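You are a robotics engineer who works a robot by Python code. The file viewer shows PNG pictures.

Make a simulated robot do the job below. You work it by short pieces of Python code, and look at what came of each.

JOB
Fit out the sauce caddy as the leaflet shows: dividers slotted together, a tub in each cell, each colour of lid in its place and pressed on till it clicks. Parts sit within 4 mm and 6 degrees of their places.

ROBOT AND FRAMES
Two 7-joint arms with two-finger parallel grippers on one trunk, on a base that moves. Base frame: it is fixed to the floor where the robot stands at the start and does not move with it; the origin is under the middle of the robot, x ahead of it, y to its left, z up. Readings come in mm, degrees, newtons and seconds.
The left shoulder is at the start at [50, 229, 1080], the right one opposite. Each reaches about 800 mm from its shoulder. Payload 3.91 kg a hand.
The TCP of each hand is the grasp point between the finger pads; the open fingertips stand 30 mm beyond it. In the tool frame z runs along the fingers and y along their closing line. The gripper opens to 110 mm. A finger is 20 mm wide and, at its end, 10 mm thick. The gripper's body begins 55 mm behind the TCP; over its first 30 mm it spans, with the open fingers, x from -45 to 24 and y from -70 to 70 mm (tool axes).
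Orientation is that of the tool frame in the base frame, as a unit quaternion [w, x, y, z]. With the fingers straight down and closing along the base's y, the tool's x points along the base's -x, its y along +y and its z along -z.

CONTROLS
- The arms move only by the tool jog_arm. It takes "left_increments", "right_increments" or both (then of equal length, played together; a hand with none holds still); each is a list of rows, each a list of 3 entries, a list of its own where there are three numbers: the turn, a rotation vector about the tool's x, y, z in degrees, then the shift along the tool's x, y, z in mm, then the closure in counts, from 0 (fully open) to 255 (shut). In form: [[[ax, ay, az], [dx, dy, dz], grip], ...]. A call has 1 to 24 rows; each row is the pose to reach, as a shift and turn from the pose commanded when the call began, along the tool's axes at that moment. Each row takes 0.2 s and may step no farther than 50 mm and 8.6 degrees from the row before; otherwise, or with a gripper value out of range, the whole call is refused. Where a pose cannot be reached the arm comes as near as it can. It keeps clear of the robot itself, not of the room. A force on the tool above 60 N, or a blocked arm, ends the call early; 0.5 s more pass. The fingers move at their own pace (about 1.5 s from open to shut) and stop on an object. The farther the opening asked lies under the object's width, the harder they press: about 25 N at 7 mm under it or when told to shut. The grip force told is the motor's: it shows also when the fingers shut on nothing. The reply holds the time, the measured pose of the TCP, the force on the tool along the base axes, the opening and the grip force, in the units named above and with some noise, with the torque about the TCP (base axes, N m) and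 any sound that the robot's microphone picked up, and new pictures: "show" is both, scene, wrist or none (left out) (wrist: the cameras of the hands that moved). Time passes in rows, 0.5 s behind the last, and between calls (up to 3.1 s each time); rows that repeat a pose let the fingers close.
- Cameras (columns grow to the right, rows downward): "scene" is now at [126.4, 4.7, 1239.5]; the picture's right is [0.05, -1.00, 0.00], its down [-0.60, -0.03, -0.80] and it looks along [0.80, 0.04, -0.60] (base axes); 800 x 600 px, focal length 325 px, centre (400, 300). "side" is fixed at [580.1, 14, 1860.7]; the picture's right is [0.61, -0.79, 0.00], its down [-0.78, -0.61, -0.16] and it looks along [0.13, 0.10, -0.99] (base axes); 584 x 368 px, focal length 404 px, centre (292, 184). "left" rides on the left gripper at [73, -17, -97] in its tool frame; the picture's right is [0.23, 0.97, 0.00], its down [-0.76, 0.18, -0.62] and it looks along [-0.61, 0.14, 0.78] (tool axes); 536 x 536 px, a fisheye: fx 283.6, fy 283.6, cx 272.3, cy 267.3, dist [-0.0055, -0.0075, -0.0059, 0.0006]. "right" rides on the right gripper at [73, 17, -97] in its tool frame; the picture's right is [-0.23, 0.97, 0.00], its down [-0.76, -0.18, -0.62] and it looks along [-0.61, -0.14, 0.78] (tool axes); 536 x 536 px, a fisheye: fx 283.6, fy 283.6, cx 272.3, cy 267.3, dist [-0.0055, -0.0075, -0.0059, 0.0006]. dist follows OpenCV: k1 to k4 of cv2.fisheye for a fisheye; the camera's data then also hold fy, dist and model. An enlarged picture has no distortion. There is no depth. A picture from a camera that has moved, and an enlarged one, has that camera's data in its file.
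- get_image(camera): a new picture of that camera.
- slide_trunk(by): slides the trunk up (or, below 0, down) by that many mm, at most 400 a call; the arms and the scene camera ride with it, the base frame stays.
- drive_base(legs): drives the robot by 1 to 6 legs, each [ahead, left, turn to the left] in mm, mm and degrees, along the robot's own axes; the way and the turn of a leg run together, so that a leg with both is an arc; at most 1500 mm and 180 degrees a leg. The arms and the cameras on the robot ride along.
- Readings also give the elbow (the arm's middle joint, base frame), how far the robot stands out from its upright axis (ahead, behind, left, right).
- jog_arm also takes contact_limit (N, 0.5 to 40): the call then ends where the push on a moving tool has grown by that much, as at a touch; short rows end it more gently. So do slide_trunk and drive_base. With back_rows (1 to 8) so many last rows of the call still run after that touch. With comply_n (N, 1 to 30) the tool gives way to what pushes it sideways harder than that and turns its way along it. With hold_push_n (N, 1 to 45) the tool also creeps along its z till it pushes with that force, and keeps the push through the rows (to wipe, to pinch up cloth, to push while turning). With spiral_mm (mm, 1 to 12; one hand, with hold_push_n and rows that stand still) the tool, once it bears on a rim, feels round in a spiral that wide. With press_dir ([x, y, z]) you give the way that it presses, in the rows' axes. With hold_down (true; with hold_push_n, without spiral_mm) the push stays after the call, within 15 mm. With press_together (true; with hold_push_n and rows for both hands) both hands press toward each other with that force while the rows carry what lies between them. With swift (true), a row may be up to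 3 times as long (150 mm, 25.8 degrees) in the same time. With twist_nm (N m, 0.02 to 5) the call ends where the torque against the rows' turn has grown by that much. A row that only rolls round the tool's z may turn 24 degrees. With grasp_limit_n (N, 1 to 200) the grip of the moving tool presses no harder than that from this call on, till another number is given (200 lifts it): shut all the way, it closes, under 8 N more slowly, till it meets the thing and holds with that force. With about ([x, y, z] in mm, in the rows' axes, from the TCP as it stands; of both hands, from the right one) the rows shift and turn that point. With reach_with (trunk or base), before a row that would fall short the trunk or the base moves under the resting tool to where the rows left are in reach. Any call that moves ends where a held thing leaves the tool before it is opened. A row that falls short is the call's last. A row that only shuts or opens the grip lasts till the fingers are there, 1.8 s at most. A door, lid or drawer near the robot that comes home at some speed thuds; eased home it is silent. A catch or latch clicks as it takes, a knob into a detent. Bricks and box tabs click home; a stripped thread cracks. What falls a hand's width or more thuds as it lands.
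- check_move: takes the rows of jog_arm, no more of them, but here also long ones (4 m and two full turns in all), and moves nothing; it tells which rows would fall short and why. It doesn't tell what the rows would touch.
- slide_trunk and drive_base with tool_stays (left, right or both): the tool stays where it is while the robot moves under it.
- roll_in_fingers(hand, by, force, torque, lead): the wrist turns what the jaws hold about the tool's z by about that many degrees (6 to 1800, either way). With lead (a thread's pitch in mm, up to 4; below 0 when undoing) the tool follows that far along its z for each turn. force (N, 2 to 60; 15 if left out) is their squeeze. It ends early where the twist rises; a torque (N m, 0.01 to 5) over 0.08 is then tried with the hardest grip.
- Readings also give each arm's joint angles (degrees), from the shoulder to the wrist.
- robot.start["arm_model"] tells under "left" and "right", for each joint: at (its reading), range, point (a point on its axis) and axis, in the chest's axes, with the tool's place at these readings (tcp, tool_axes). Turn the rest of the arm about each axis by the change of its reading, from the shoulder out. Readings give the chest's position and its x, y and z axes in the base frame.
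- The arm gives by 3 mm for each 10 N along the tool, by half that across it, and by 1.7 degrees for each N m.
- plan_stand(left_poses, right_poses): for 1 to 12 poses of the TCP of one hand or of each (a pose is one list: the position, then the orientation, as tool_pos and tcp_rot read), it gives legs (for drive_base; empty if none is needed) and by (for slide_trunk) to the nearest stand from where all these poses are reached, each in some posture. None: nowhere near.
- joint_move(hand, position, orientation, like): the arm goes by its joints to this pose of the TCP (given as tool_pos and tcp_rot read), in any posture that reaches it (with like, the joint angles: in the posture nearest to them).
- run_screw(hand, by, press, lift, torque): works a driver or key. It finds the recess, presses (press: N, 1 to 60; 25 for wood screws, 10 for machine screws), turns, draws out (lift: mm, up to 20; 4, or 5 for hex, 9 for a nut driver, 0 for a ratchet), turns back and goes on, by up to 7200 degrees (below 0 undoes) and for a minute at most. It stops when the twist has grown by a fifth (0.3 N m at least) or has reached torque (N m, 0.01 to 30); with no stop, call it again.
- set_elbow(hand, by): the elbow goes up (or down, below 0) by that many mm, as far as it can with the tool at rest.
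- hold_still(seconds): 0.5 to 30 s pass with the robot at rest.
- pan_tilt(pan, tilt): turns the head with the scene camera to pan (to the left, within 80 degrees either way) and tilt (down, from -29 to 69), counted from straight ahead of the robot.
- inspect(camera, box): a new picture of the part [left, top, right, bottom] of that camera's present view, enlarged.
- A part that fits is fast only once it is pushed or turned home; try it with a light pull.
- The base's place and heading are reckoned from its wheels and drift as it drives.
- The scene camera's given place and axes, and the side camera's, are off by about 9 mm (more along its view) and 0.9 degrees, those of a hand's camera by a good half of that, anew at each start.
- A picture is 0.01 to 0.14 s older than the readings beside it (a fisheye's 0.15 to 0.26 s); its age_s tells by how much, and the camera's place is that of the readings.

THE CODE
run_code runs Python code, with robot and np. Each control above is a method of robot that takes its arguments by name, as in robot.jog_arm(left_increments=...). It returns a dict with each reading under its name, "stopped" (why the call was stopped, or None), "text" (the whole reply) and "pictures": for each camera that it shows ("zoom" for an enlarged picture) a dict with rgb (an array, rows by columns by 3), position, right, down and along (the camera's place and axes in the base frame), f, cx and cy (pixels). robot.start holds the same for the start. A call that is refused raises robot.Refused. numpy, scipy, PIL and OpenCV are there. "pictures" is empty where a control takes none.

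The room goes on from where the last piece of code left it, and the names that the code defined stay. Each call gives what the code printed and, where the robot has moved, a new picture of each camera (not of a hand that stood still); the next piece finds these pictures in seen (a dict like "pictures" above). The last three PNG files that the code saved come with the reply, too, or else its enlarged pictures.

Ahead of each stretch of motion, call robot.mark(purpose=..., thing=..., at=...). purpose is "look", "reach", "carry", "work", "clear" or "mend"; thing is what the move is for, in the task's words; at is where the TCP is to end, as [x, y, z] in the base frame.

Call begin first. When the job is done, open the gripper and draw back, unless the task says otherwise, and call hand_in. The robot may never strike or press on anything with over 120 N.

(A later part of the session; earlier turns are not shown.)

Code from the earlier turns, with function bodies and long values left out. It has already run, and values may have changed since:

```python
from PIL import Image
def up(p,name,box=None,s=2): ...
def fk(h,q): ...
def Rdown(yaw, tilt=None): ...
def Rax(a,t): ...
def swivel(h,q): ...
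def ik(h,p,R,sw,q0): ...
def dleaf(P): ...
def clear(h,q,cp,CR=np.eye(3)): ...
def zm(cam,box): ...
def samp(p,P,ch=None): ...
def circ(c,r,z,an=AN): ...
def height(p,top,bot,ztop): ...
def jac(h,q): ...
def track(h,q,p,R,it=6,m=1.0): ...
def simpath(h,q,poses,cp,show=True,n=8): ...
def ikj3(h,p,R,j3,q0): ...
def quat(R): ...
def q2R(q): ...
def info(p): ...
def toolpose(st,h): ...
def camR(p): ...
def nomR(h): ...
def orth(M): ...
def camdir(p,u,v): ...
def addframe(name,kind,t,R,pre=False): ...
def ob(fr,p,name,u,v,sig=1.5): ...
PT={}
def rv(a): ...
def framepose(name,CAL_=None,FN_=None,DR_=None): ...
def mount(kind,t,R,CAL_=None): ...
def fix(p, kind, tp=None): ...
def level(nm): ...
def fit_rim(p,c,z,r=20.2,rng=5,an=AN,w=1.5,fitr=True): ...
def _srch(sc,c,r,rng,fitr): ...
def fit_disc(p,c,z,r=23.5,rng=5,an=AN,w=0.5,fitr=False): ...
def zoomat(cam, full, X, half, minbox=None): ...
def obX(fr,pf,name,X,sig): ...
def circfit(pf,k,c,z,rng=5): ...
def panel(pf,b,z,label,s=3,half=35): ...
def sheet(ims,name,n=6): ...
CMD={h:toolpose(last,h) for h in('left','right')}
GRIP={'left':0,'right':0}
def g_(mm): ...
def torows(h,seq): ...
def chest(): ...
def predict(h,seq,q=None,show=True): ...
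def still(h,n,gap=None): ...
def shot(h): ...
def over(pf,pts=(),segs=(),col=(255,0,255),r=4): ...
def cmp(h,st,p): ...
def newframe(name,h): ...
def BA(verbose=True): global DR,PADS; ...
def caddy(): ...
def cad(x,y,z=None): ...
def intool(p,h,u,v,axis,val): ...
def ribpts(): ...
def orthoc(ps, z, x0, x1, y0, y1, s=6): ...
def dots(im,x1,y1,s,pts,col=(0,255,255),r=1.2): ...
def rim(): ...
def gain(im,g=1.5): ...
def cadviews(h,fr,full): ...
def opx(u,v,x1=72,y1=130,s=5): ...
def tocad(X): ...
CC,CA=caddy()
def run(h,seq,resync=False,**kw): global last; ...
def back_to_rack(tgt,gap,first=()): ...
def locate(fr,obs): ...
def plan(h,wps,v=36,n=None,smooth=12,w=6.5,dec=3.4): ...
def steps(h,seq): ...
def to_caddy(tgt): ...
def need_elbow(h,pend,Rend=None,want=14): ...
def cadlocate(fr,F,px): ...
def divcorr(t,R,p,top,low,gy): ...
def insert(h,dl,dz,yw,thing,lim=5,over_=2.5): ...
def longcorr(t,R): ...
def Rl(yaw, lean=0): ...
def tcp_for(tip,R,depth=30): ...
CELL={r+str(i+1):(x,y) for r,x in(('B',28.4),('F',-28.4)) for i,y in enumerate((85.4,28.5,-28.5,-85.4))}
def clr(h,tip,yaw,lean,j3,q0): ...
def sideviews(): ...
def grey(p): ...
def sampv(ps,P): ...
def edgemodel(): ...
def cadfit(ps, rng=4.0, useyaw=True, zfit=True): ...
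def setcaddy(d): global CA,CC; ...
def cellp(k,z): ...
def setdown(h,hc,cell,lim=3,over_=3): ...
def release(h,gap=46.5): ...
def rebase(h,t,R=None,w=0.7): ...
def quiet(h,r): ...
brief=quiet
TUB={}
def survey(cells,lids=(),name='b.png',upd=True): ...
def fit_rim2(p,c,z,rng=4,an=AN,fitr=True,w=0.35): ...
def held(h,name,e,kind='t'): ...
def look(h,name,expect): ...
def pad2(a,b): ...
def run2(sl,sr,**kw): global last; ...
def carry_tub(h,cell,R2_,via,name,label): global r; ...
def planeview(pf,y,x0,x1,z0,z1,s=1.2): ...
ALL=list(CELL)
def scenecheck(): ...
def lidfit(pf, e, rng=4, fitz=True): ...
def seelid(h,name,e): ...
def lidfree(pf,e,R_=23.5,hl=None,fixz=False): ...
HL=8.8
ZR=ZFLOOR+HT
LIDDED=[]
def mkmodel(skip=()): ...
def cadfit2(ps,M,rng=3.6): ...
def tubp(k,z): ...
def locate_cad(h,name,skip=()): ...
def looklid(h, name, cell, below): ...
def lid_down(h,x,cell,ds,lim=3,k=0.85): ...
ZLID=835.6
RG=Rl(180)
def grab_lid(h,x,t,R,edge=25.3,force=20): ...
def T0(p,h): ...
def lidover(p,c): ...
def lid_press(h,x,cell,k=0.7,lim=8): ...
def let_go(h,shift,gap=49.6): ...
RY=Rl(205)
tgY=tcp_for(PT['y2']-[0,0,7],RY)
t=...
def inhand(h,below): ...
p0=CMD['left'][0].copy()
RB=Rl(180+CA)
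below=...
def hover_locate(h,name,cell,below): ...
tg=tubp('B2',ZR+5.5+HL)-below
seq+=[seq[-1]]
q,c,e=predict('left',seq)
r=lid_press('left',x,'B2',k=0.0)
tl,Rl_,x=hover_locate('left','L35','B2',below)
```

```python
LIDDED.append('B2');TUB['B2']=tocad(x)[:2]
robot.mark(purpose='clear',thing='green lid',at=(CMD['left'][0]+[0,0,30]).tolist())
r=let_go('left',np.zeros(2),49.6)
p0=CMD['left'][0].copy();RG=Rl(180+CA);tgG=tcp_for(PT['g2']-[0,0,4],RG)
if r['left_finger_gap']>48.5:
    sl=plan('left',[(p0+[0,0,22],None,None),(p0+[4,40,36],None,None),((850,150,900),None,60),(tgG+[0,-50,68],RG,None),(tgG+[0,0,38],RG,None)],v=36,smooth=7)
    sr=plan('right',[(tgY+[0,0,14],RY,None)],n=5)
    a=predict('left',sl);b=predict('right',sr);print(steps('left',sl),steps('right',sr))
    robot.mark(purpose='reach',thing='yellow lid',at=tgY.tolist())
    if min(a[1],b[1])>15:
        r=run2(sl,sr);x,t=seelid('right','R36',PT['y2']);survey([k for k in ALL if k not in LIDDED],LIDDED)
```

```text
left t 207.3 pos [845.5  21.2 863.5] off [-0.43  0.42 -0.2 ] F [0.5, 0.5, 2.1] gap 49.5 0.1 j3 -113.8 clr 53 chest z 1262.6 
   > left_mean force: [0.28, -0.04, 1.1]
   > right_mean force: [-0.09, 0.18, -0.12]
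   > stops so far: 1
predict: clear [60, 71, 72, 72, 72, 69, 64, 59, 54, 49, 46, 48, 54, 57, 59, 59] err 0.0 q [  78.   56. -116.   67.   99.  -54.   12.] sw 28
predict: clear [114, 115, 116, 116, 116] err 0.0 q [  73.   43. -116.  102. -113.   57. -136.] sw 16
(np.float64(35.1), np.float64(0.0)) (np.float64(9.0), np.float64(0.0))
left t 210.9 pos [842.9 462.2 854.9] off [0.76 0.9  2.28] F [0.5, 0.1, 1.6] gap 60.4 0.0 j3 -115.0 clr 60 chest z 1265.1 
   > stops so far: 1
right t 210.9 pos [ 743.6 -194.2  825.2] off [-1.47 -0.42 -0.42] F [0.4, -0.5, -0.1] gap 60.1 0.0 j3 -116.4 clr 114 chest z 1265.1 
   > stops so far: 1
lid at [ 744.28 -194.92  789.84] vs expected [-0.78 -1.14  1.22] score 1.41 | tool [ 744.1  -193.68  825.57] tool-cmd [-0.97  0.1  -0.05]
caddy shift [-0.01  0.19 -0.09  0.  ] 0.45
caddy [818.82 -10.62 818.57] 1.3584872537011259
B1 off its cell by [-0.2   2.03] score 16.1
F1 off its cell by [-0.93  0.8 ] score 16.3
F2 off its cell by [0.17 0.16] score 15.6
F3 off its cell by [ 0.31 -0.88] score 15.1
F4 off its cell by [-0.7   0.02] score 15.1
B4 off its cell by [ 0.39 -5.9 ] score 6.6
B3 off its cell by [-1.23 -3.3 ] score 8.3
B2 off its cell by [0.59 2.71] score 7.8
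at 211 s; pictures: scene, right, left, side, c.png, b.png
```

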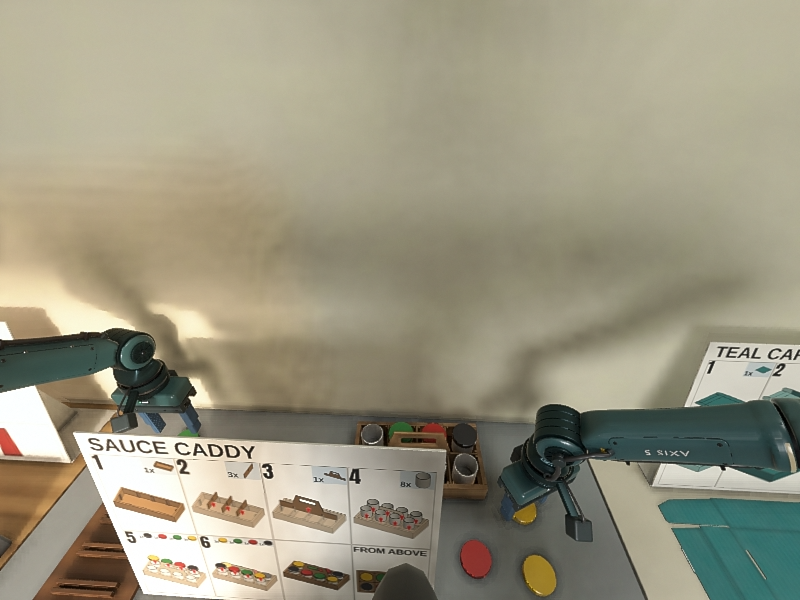

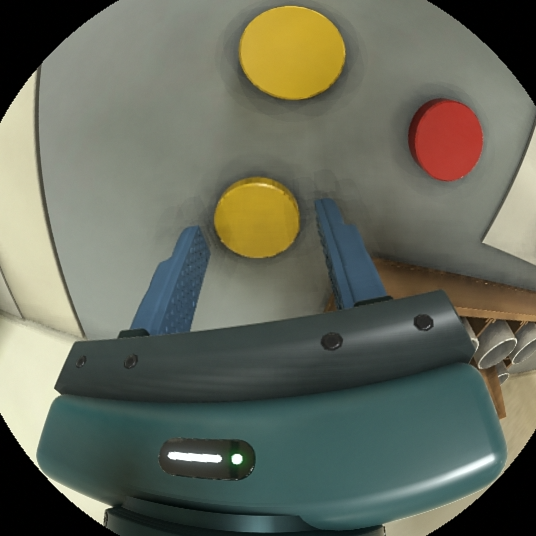

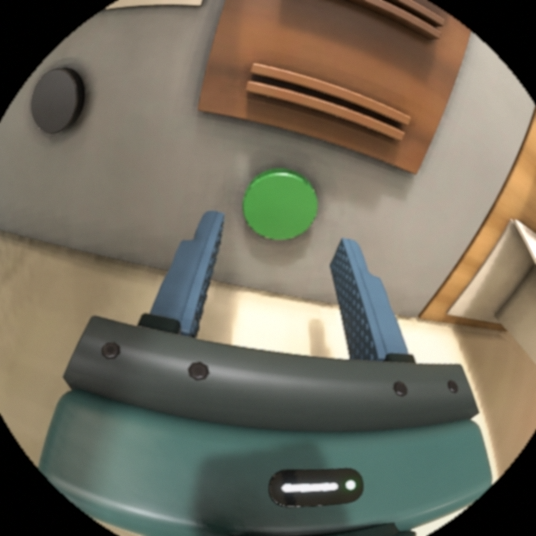

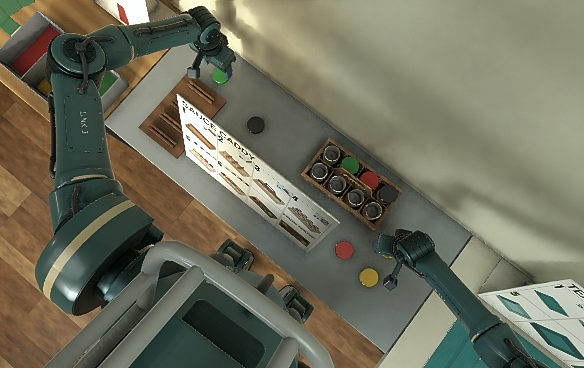

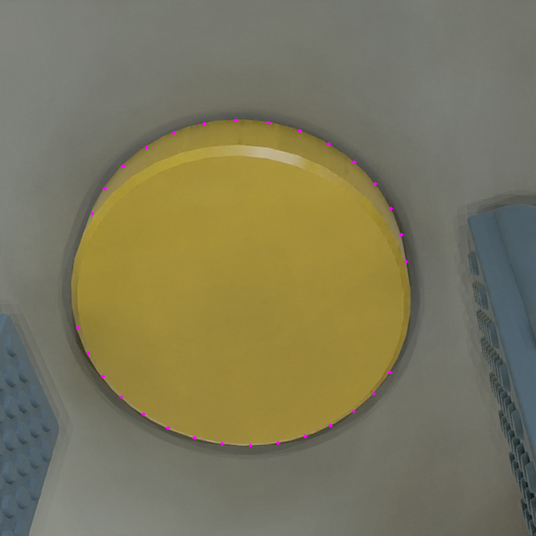

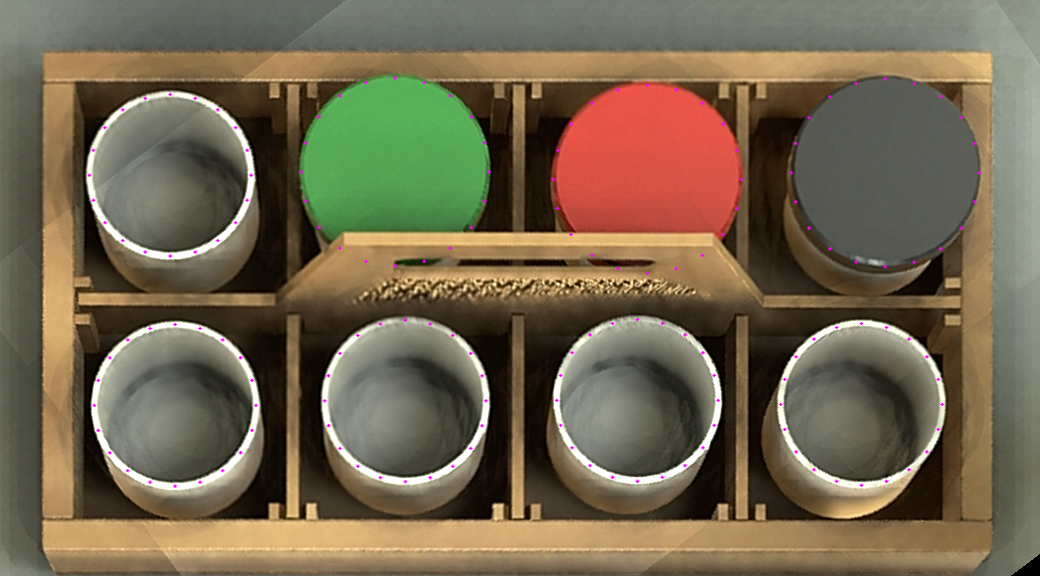

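```python
r,below=grab_lid('right',x,t,RY,edge=23)
p0=CMD['right'][0].copy();R2_=Rl(219);tg=tubp('B1',ZR+6.5+HL)-below
robot.mark(purpose='carry',thing='yellow lid onto the back-left tub',at=(tg-[0,0,12]).tolist())
seq=plan('right',[(p0+[0,0,35],None,None),(p0+[40,10,85],None,None),((846,-110,922),Rl(210),None),(tg+[2,-25,52],R2_,None),(tg+[0,0,30],R2_,None),(tg,R2_,None)],v=34,smooth=9);seq+=[seq[-1]]
q,c,e=predict('right',seq);print(steps('right',seq));ck=robot.check_move(right_increments=torows('right',seq))['text'];print(ck)
if 44<r['right_finger_gap']<48 and c>15 and e<1 and ck=='every row is in reach':
    r=run('right',seq);tl,Rl_,lc_=looklid('right','R37','B1',below);need_elbow('right',CMD['right'][0]-[0,0,15])
```

```text
to the grip [  0.18  -1.24 -12.86] (seen 35.7 )
right t 212.7 pos [ 744.2 -193.7  812.1] off [-1.05  1.32 -0.66] F [0.1, -0.5, -1.0] gap 46.7 19.0 j3 -116.6 clr 116 chest z 1265.1 
   > stops so far: 1
predict: clear [118, 115, 116, 116, 110, 109, 107, 90, 75, 67, 67, 68, 71, 56, 49, 48, 48] err 0.0 q [  74.   -7. -107.   54.  -95.   68. -155.] sw 6
(np.float64(31.5), np.float64(1.7))
every row is in reach
right t 216.2 pos [843.3  79.  869.8] off [-1.64  1.55 -1.3 ] F [-0.3, 1.0, 0.2] gap 46.7 18.9 j3 -105.9 clr 45 chest z 1265.1 
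   > stops so far: 1
caddy fit [-0.79  0.44 -1.39  0.26] 0.37 | tool [845.1   77.55 871.4 ] tool-cmd [0.16 0.1  0.3 ] tilt off [-0.04 -0.28 -0.23]
lid edge [845.22  77.87 847.79] in tool [-0.21  0.27 23.61] score 1.41 | off the tub [0.28 0.42] bottom above rim 6.2
predict: clear [46, 43, 40, 39, 39] err 0.0 q [  71.   -8. -106.   51.  -97.   68. -157.] sw 4
at 216 s; pictures: scene, right, side, a.png
```

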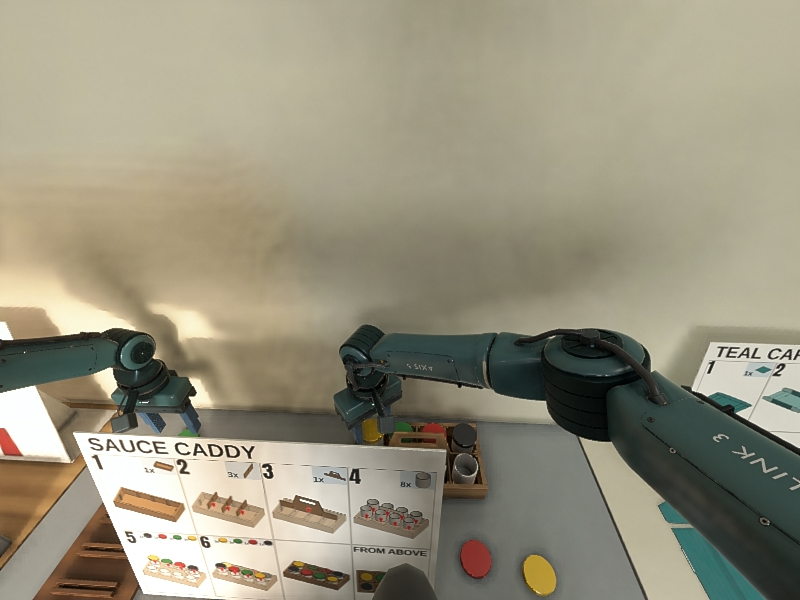

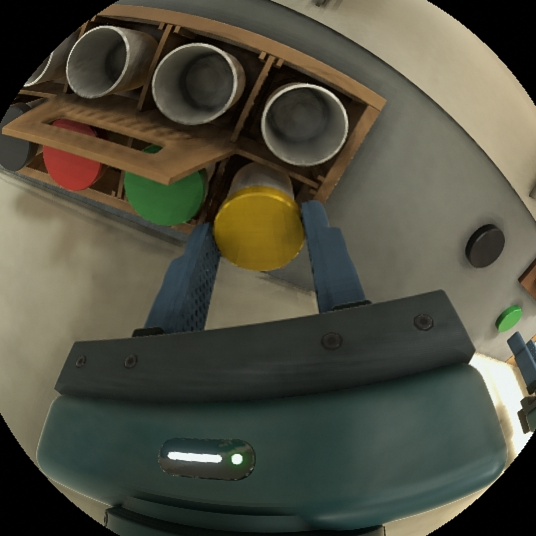

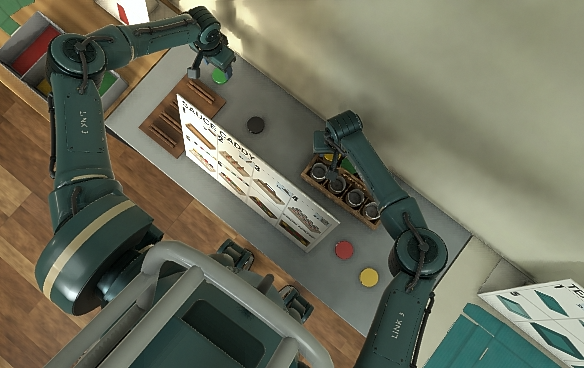

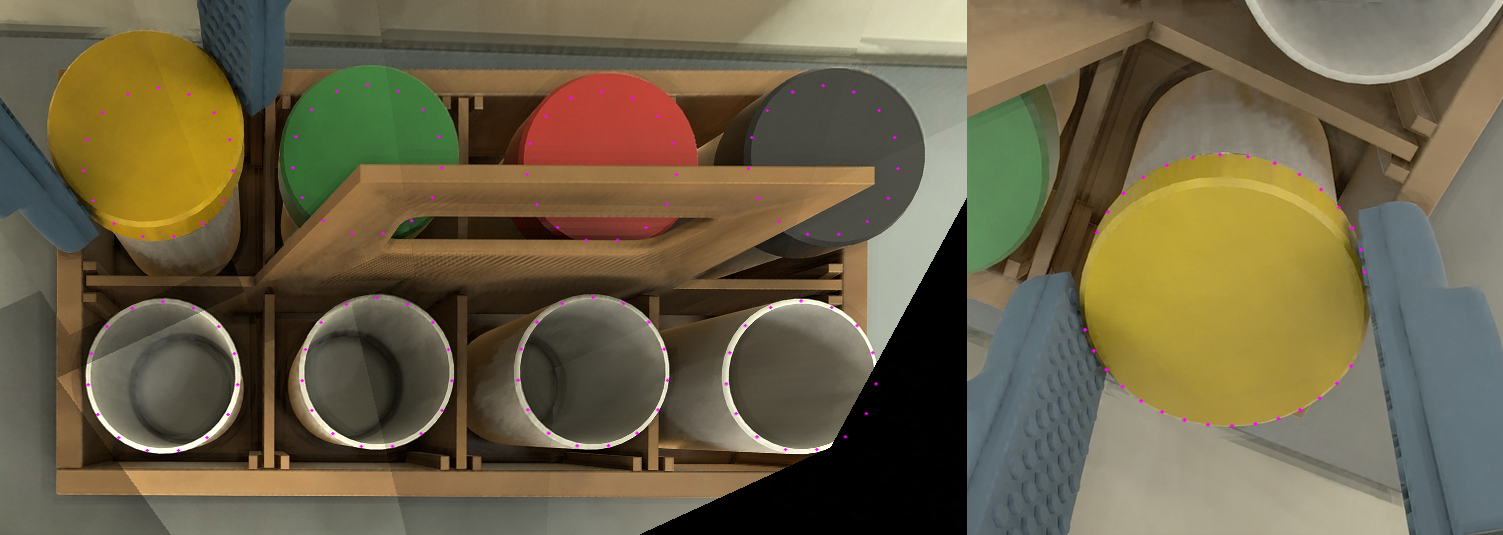

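```python
below=lc_-tl
r=lid_press('right',lc_,'B1',k=1.0)
tl,Rl_,x=hover_locate('right','R38','B1',below);print('lid now',tocad(x)[:2]-CELL['B1'],x[2])
```

```text
right t 218.2 pos [845.   77.1 860.5] off [0.34 0.08 6.59] F [0.2, 0.1, 0.8] gap 46.7 18.7 j3 -106.3 clr 40 chest z 1265.0 STOP stopped in row 8 (right hand): the force on the tool changed by as much as was asked; the 
   > heard: snap
   > stops so far: 1
   cmd now [844.66  77.02 860.5 ] row 4
tool went 4.4 past the rim; snap True
caddy fit [ 0.63 -0.09  1.59  0.26] 0.34 | tool [844.57  77.32 859.28] tool-cmd [-0.09  0.3  -1.22] tilt off [ 0.02 -0.34 -0.21]
lid off the tub [-0.25  0.2 ] bottom above rim -5.9
lid now [-0.45  2.23] 835.6660604916616
at 218 s; pictures: scene, right, side, a.png
```

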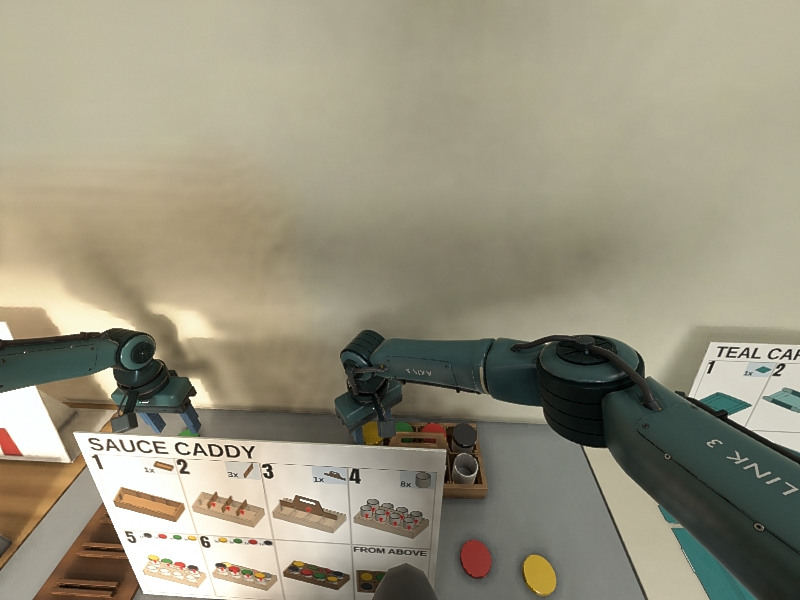

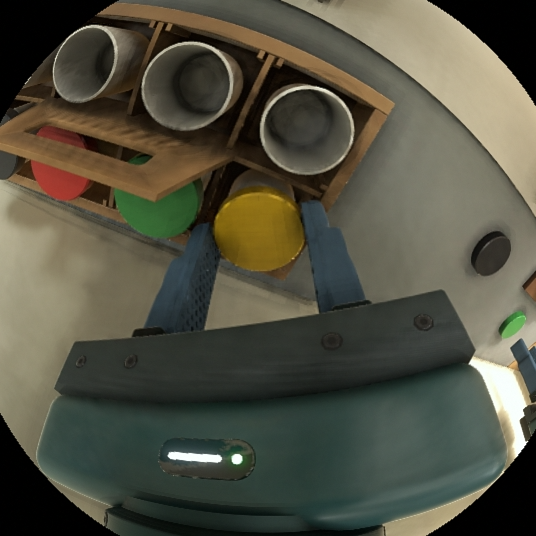

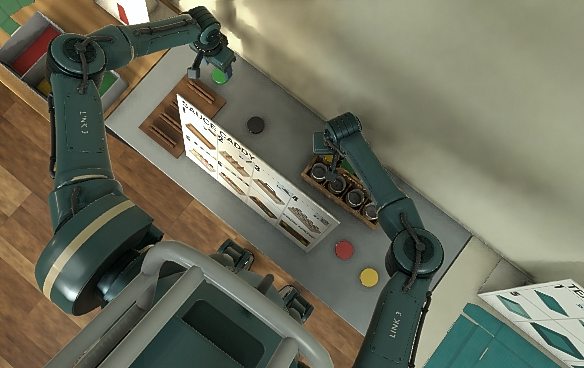

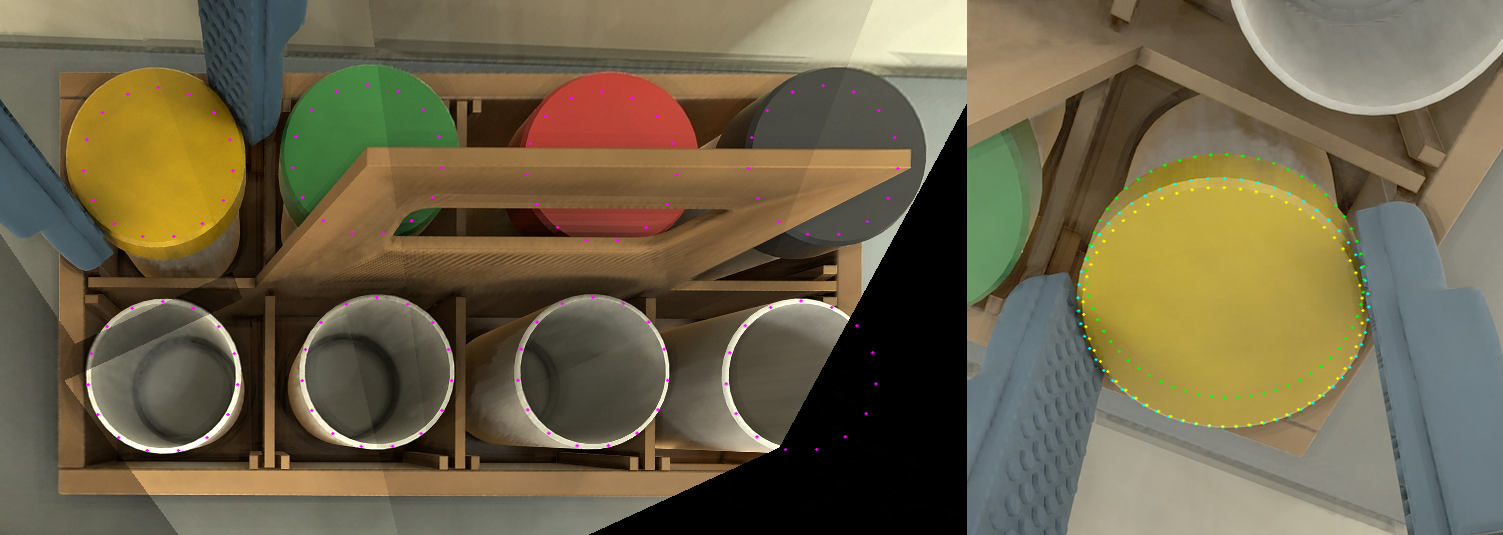

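```python
LIDDED.append('B1')
robot.mark(purpose='clear',thing='yellow lid',at=(CMD['right'][0]+[0,0,30]).tolist())
r=let_go('right',np.array([0.3,-1.1]),50.9)
CMD['right']=(CMD['right'][0]+[0,0,-0.8],CMD['right'][1])
p0=CMD['right'][0].copy();RB=Rl(180+CA);tg=tubp('B4',871.5)+[0,0.3,0]
robot.mark(purpose='mend',thing='black and red tubs of the back row, nudged off centre',at=(tg-[0,0,9]).tolist())
seq=plan('right',[(p0+[0,0,35],None,None),(p0+[2,-25,58],Rl(208),None),(tg+[2,50,34],RB,None),(tg+[0,0,14],RB,None),(tg,RB,None)],v=28,smooth=8);seq+=[seq[-1]]
q,c,e=predict('right',seq);print(steps('right',seq))
if r['right_finger_gap']>49 and c>15:
    r=run('right',seq);t2,R2,full,im=locate_cad('right','R39')
    F=fix(full,'right','R39');pf=fix(zoomat('right',F,tubp('B4',ZLID-4),32),'right','R39');xb,s,im2=lidfit(pf,tubp('B4',ZLID),rng=3,fitz=False)
    print('B4 lid',tocad(xb)[:2]-CELL['B4'],s,'tool',tocad(t2)[:2]-CELL['B4'],t2[2]);Image.fromarray(np.hstack([im[:535],im2[:535]])).save('a.png')
```

```text
right t 219.2 pos [845.1  75.9 858.6] off [ 0.14 -0.02 -1.9 ] F [0.1, 0.6, 0.2] gap 50.5 0.1 j3 -106.4 clr 40 chest z 1265.0 
   > stops so far: 1
predict: clear [46, 59, 69, 65, 65, 66, 68, 72, 78, 86, 90, 90, 90] err 0.0 q [  76.   23. -107.   79.  -99.   66. -122.] sw 10
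(np.float64(27.5), np.float64(6.5))
right t 221.9 pos [850.3 -99.7 869.4] off [ 0.53  1.22 -2.1 ] F [-0.4, 0.4, 0.5] gap 50.5 0.0 j3 -106.6 clr 89 chest z 1265.1 
   > stops so far: 1
caddy fit [-0.52  0.08 -1.39  0.18] 0.38 | tool [850.16 -99.32 870.94] tool-cmd [ 0.39  1.6  -0.56] tilt off [-0.12 -0.13 -0.09]
B4 lid [-0.06 -5.42] 1.385066032409668 tool [ 0.83 -4.01] 870.9449402643004
at 222 s; pictures: scene, right, side, a.png
```

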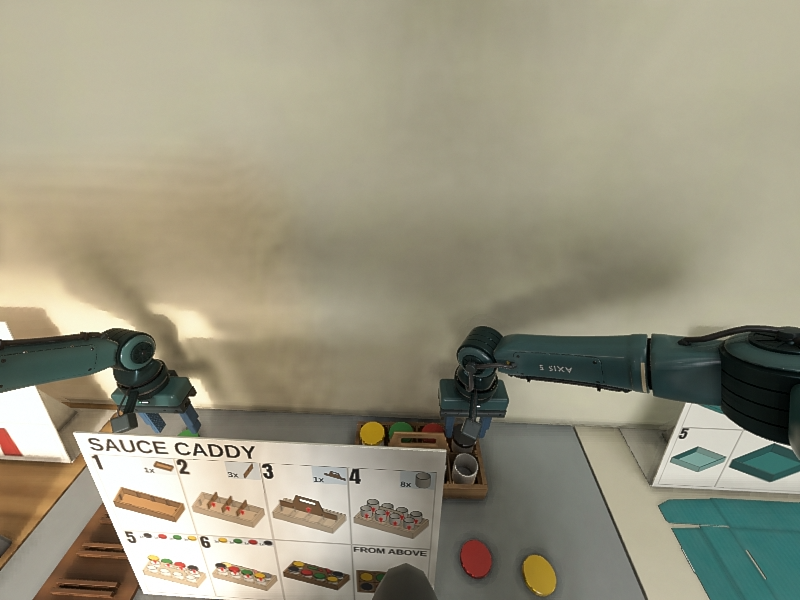

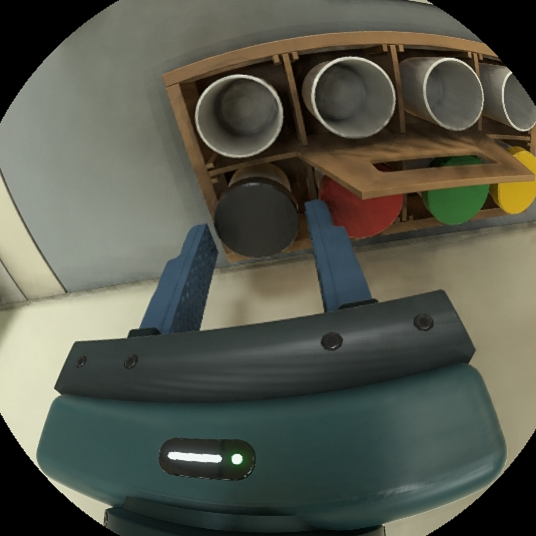

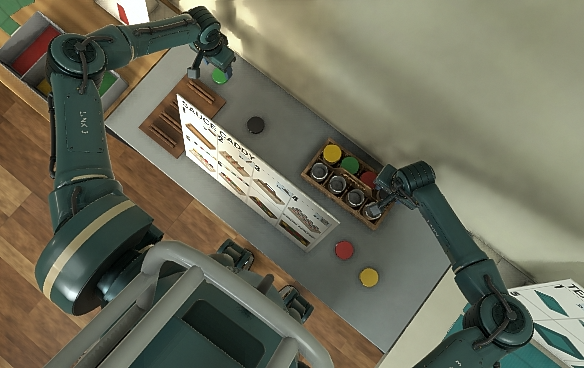

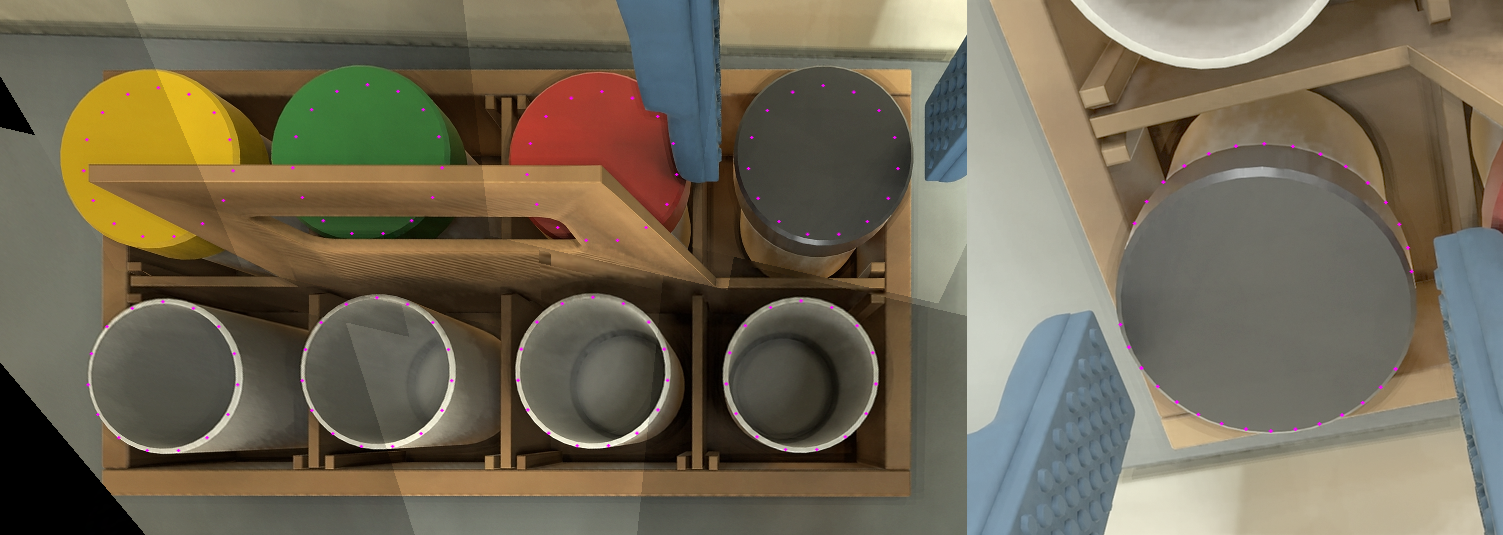

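```python
rebase('right',np.r_[CMD['right'][0][:2],t2[2]],None,0.9)
p0,Rn=CMD['right'][0].copy(),CMD['right'][1];d_=np.array([-0.8,-1.1,0]);g=GRIP['right']
r=run('right',[(p0+d_-[0,0,d],Rn,g) for d in(2,4,6,8,9.3)],contact_limit=3)
t2,R2,full,im=locate_cad('right','R40');Image.fromarray(im).save('a.png');print('tool',tocad(t2)[:2]-CELL['B4'],t2[2])
```

```text
right t 223.2 pos [ 849.1 -101.3  861.3] off [ 0.13  0.72 -0.4 ] F [-0.2, 0.3, -0.3] gap 50.5 0.2 j3 -107.0 clr 91 chest z 1265.1 
   > stops so far: 1
caddy fit [ 0.13 -0.13  0.17  0.16] 0.36 | tool [ 848.66 -100.93  861.43] tool-cmd [-0.31  1.09 -0.27] tilt off [-0.11 -0.23 -0.06]
tool [-0.71 -5.59] 861.4324050966702
at 223 s; pictures: scene, right, side, a.png
```

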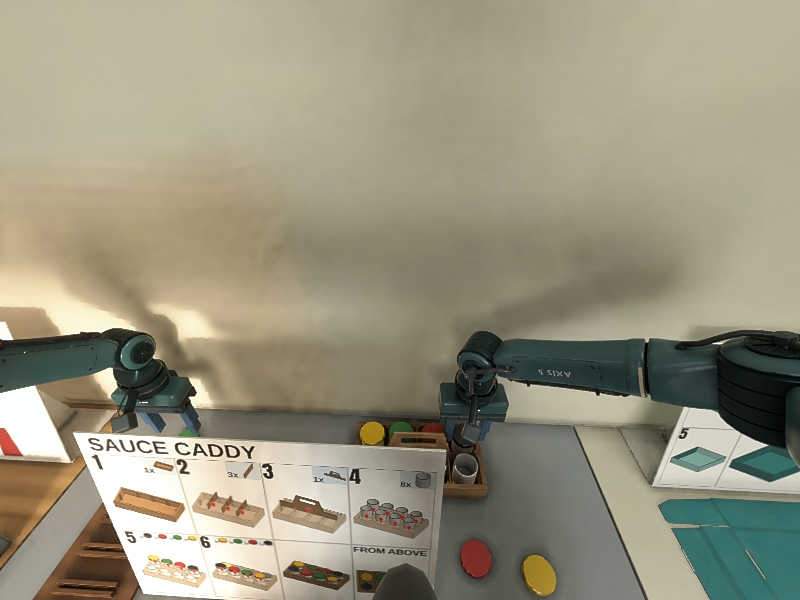

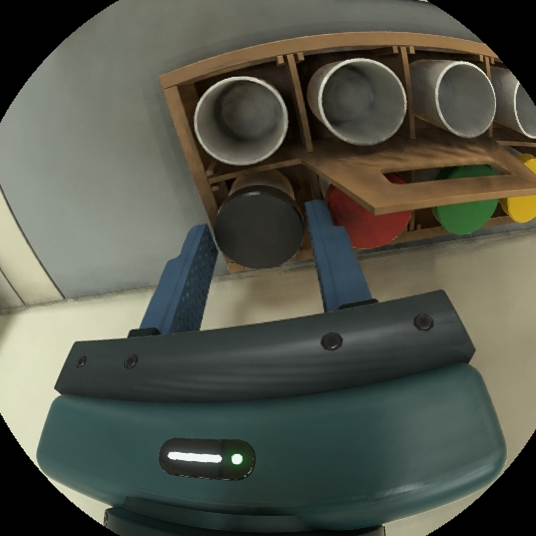

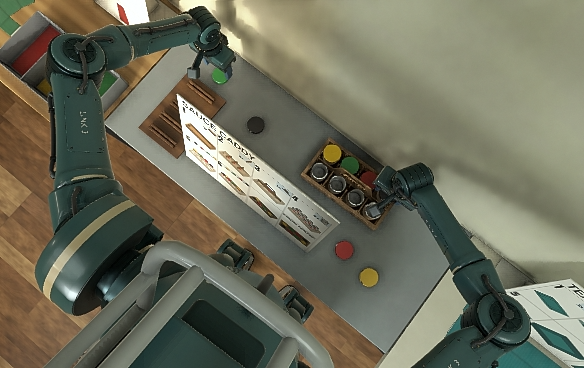

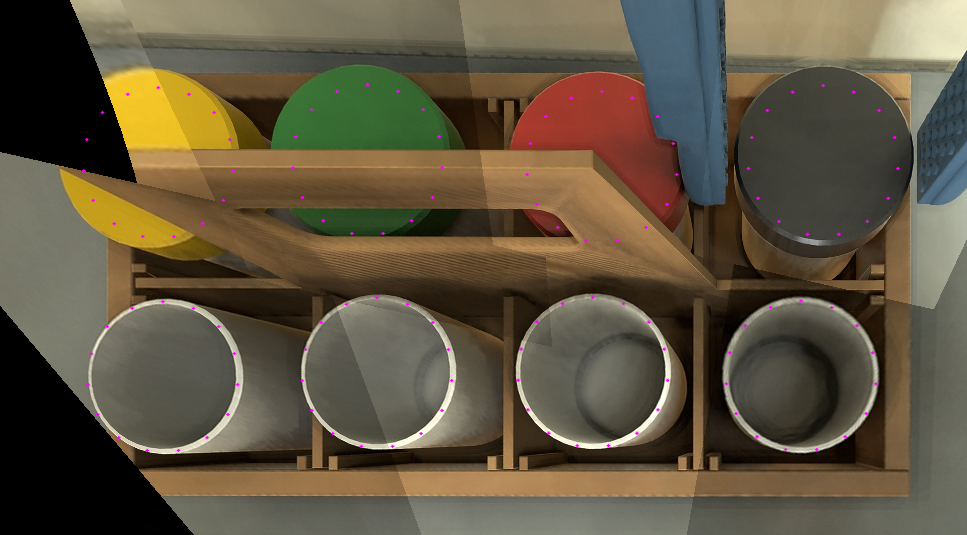

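```python
import inspect as _i
print({h:np.round(CMD[h][0],1) for h in CMD},GRIP,LIDDED)
print({k:np.round(TUB[k]-CELL[k],1) for k in TUB});print({k:np.round(v,1) for k,v in PT.items()});print(CC,CA,CELL)
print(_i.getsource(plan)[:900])
p=robot.get_image(camera='right')['pictures']['right'];Image.fromarray(p['rgb']).save('a.png')
p=robot.get_image(camera='scene')['pictures']['scene'];Image.fromarray(p['rgb']).save('b.png')
p=robot.get_image(camera='side')['pictures']['side'];Image.fromarray(p['rgb']).resize((1168,736)).save('c.png')
```

```text
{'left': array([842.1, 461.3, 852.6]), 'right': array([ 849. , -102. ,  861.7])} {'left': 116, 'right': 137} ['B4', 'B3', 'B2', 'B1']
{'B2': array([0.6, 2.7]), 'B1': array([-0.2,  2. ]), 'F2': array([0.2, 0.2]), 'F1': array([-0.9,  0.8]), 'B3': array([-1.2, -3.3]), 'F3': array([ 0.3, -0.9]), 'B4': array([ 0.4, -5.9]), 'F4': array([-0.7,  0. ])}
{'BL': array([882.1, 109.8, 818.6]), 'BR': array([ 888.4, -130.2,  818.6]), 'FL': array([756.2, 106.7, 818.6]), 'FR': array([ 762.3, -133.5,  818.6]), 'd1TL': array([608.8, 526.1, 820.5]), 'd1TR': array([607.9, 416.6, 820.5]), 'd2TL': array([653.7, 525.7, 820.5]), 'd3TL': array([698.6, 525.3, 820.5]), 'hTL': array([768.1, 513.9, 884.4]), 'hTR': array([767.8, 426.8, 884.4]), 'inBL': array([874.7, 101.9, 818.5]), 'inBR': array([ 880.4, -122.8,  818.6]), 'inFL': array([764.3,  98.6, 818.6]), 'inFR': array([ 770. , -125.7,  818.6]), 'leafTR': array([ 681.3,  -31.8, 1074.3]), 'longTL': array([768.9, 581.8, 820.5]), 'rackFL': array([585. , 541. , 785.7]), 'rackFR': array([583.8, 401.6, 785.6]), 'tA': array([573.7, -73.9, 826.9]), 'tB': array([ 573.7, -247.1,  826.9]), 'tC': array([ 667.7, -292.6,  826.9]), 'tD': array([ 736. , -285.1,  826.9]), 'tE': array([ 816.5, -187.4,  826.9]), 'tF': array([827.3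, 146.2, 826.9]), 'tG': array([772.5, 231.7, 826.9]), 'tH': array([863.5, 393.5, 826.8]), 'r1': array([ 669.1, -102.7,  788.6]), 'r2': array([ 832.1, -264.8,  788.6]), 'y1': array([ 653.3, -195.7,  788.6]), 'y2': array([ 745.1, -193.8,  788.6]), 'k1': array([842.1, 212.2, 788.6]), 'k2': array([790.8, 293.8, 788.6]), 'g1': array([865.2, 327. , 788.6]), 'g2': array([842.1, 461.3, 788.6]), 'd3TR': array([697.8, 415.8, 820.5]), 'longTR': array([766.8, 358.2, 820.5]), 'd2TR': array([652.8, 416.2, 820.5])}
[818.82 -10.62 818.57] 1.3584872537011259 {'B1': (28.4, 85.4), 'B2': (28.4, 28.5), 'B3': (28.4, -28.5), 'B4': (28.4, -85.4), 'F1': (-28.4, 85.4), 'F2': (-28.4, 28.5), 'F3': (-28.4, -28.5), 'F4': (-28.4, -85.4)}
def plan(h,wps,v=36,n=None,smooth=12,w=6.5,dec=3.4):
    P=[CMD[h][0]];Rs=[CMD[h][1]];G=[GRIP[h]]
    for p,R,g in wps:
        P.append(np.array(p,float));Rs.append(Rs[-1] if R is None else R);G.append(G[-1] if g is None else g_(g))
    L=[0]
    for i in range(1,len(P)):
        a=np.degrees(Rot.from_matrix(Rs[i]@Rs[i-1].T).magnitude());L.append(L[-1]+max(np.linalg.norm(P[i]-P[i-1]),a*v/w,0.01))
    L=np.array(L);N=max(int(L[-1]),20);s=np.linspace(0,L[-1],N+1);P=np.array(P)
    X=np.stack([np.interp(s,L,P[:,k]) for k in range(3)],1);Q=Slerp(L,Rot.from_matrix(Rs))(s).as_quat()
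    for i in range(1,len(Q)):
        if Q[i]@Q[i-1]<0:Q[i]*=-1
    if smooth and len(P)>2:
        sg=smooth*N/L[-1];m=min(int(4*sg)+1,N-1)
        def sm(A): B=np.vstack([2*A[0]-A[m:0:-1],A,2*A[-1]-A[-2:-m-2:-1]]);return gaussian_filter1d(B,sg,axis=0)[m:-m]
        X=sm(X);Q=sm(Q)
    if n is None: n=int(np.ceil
at 223 s; pictures: a.png, b.png, c.png
```

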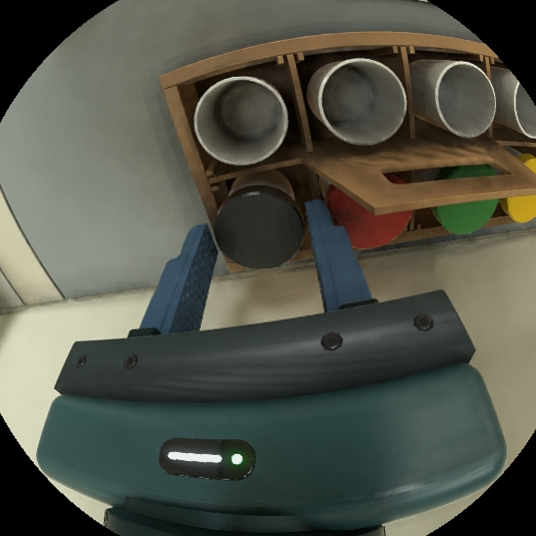

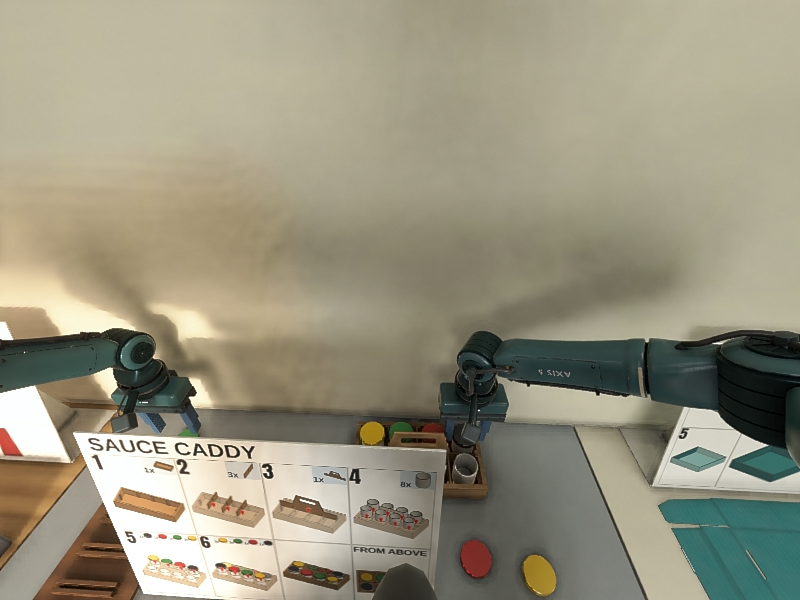

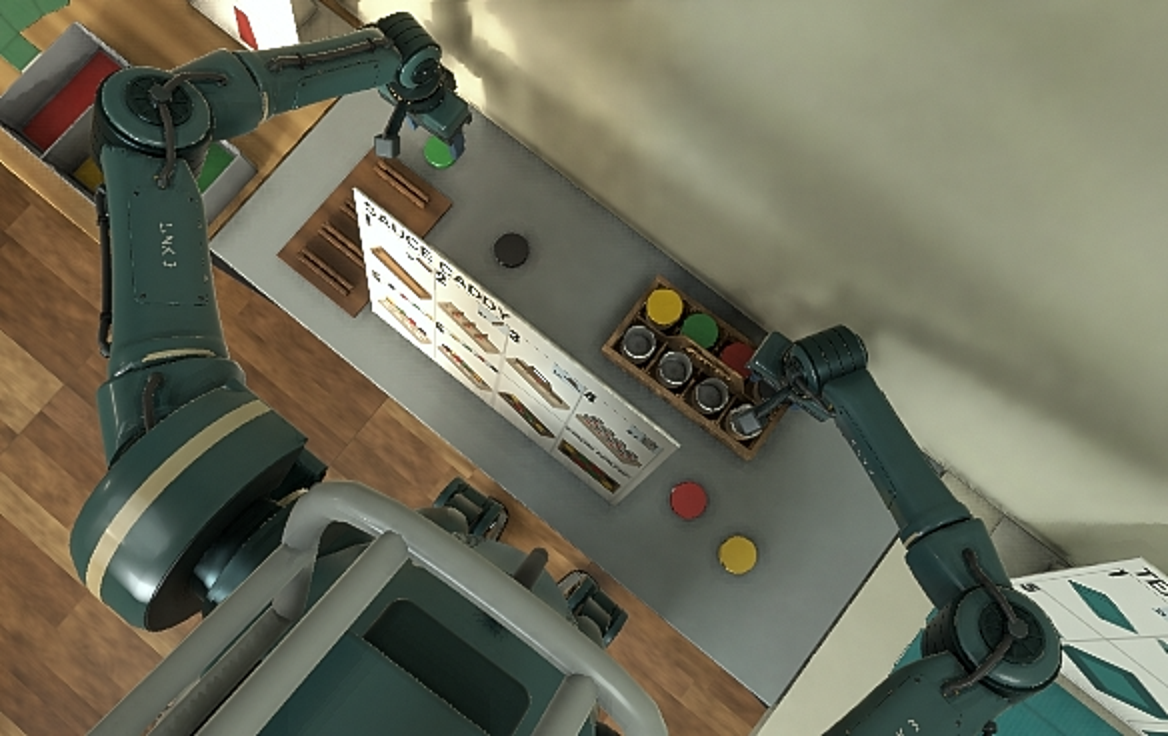

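```python
h='right';p0,Rn=CMD[h][0].copy(),CMD[h][1]
ey=rv([0,0,CA])@[0,1,0]
robot.mark(purpose='mend',thing='black-lidded tub: slide back to the middle of its cell',at=(p0+3.6*ey).tolist())
r=run(h,[(p0,Rn,255)],grasp_limit_n=20)
p1=p0+3.6*ey+[0.4,0,0]
r=run(h,[(p0+0.35*(p1-p0),Rn,255),(p0+0.75*(p1-p0),Rn,255),(p1,Rn,255),(p1,Rn,g_(50.9))])
print(r['text'])
```

```text
right t 223.8 pos [ 849.1 -101.3  861.3] off [ 0.13  0.72 -0.4 ] F [0.2, -0.1, 0.2] gap 46.2 18.6 j3 -107.0 clr 91 chest z 1265.1 
   > left_mean force: [-0.2, 0.05, -0.21]
   > right_mean force: [-0.15, 0.09, 0.07]
   > stops so far: 1
right t 225.0 pos [850.3 -97.9 859.9] off [ 1.02  0.52 -1.8 ] F [-0.2, -0.3, 0.7] gap 51.1 0.0 j3 -106.9 clr 89 chest z 1265.1 
   > stops so far: 1
t: 225.0
left_tool_pos: [842.8, 462.2, 854.9]
left_tcp_rot: [-0.001, -0.013, 1.0, 0.004]
left_wrist_force: [-0.6, -0.2, 0.0]
left_wrist_torque: [-0.01, 0.01, 0.03]
left_finger_gap: 60.4
left_finger_force: 0.2
left_joint angles: [77.4, 55.9, -115.0, 67.0, 97.6, -54.8, 12.1]
left_elbow: [596.4, 484.4, 1215.7]
right_tool_pos: [850.3, -97.9, 859.9]
right_tcp_rot: [0.002, -0.012, 1.0, -0.001]
right_wrist_force: [-0.2, -0.3, 0.7]
right_wrist_torque: [0.02, -0.01, 0.01]
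right_finger_gap: 51.1
right_finger_force: 0.0
right_joint angles: [74.4, 22.3, -106.9, 77.5, -100.5, 65.0, -122.0]
right_elbow: [693.1, -318.9, 1182.0]
right joints allow a turn about the tool's z of: [300.0, -50.0]
trunk travel left (down, up): [-486.0, 17.0]
robot x, y, heading: [360.0, 12.6, -0.1]
stands out: [532.0, 295.0, 542.0, 400.0]
chest position: [362.0, 12.2, 1265.1]
chest axes: [[1.0, -0.0033, 0.0], [0.0033, 1.0, 0.0], [0.0, 0.0, 1.0]]
head pan, tilt: [2.8, 37.0]
stops so far: 1
at 225 s; pictures: scene, right, side
```

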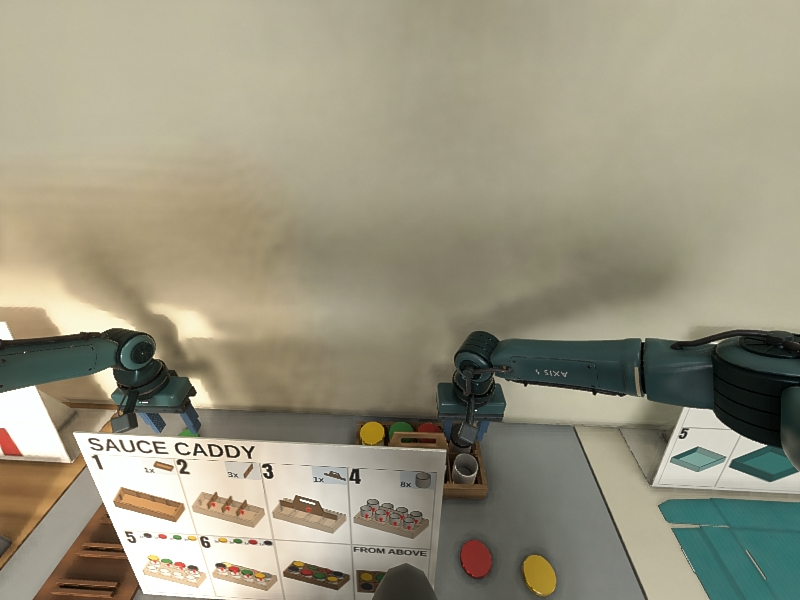

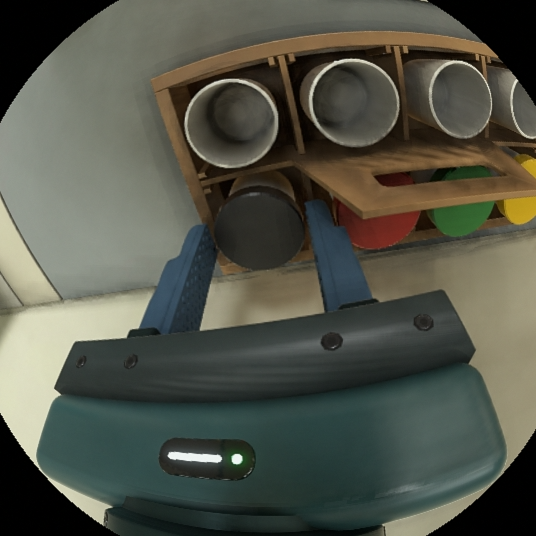

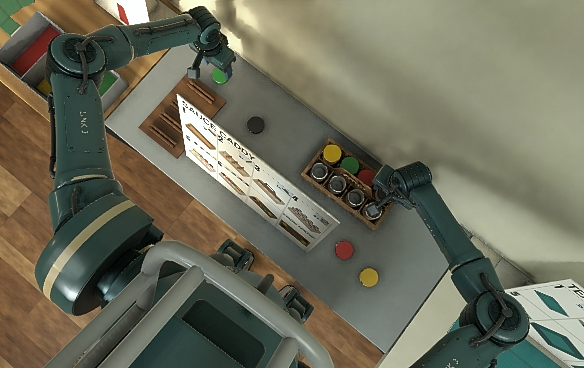

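```python
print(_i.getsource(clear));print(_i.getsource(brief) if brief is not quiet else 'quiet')
h='right';p0=CMD[h][0].copy()
for yaw in(181.4,190,200,210,220,235):
  for lean in (0,8):
    R=Rl(yaw,lean);tg=tcp_for(PT['r1']-[0,0,4.5],R)
    s=plan(h,[(p0+[0,0,32],None,None),(p0+[-15,-15,62],None,60),(np.r_[tg[0]+40,tg[1]-20,900],R,None),(tg+[0,0,40],R,None),(tg,R,None)])
    print(yaw,lean,len(s),end=' ');predict(h,s)
```

```text
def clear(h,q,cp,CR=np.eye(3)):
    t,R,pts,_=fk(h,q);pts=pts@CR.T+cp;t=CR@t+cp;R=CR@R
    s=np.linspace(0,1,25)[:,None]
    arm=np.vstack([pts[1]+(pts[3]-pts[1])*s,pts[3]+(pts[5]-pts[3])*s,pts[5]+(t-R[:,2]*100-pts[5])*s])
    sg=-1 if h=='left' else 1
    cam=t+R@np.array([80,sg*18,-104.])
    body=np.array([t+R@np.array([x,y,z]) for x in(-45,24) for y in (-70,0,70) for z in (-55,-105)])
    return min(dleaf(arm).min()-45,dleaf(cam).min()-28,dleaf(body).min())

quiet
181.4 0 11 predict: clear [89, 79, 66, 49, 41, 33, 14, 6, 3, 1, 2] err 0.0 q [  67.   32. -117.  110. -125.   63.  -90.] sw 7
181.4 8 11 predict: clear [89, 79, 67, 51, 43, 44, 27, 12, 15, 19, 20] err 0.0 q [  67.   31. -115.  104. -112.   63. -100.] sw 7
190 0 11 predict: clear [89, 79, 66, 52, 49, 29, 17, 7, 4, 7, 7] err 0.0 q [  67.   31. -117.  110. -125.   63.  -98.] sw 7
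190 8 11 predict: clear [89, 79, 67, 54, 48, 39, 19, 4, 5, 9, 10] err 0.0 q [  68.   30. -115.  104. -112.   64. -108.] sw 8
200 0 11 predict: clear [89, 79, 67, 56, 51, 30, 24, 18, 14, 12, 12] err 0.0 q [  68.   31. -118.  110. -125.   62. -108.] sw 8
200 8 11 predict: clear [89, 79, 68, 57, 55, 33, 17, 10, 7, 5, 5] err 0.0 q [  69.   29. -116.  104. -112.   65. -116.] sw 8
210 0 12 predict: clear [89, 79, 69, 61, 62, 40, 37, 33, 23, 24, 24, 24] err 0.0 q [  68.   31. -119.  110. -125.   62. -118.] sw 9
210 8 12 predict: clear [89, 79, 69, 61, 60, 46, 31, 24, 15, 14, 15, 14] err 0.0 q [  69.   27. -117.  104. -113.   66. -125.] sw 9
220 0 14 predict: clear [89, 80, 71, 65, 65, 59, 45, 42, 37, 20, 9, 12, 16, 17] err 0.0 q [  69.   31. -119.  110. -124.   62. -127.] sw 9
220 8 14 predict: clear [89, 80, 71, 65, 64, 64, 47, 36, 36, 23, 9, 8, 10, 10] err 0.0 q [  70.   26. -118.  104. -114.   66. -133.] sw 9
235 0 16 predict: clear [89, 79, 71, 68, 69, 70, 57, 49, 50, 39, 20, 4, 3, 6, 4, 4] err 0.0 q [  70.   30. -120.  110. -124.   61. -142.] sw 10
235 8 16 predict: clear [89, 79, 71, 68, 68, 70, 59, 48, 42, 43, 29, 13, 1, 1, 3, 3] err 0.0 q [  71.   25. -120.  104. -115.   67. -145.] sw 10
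at 225 s; pictures: none, as the robot has not moved
```

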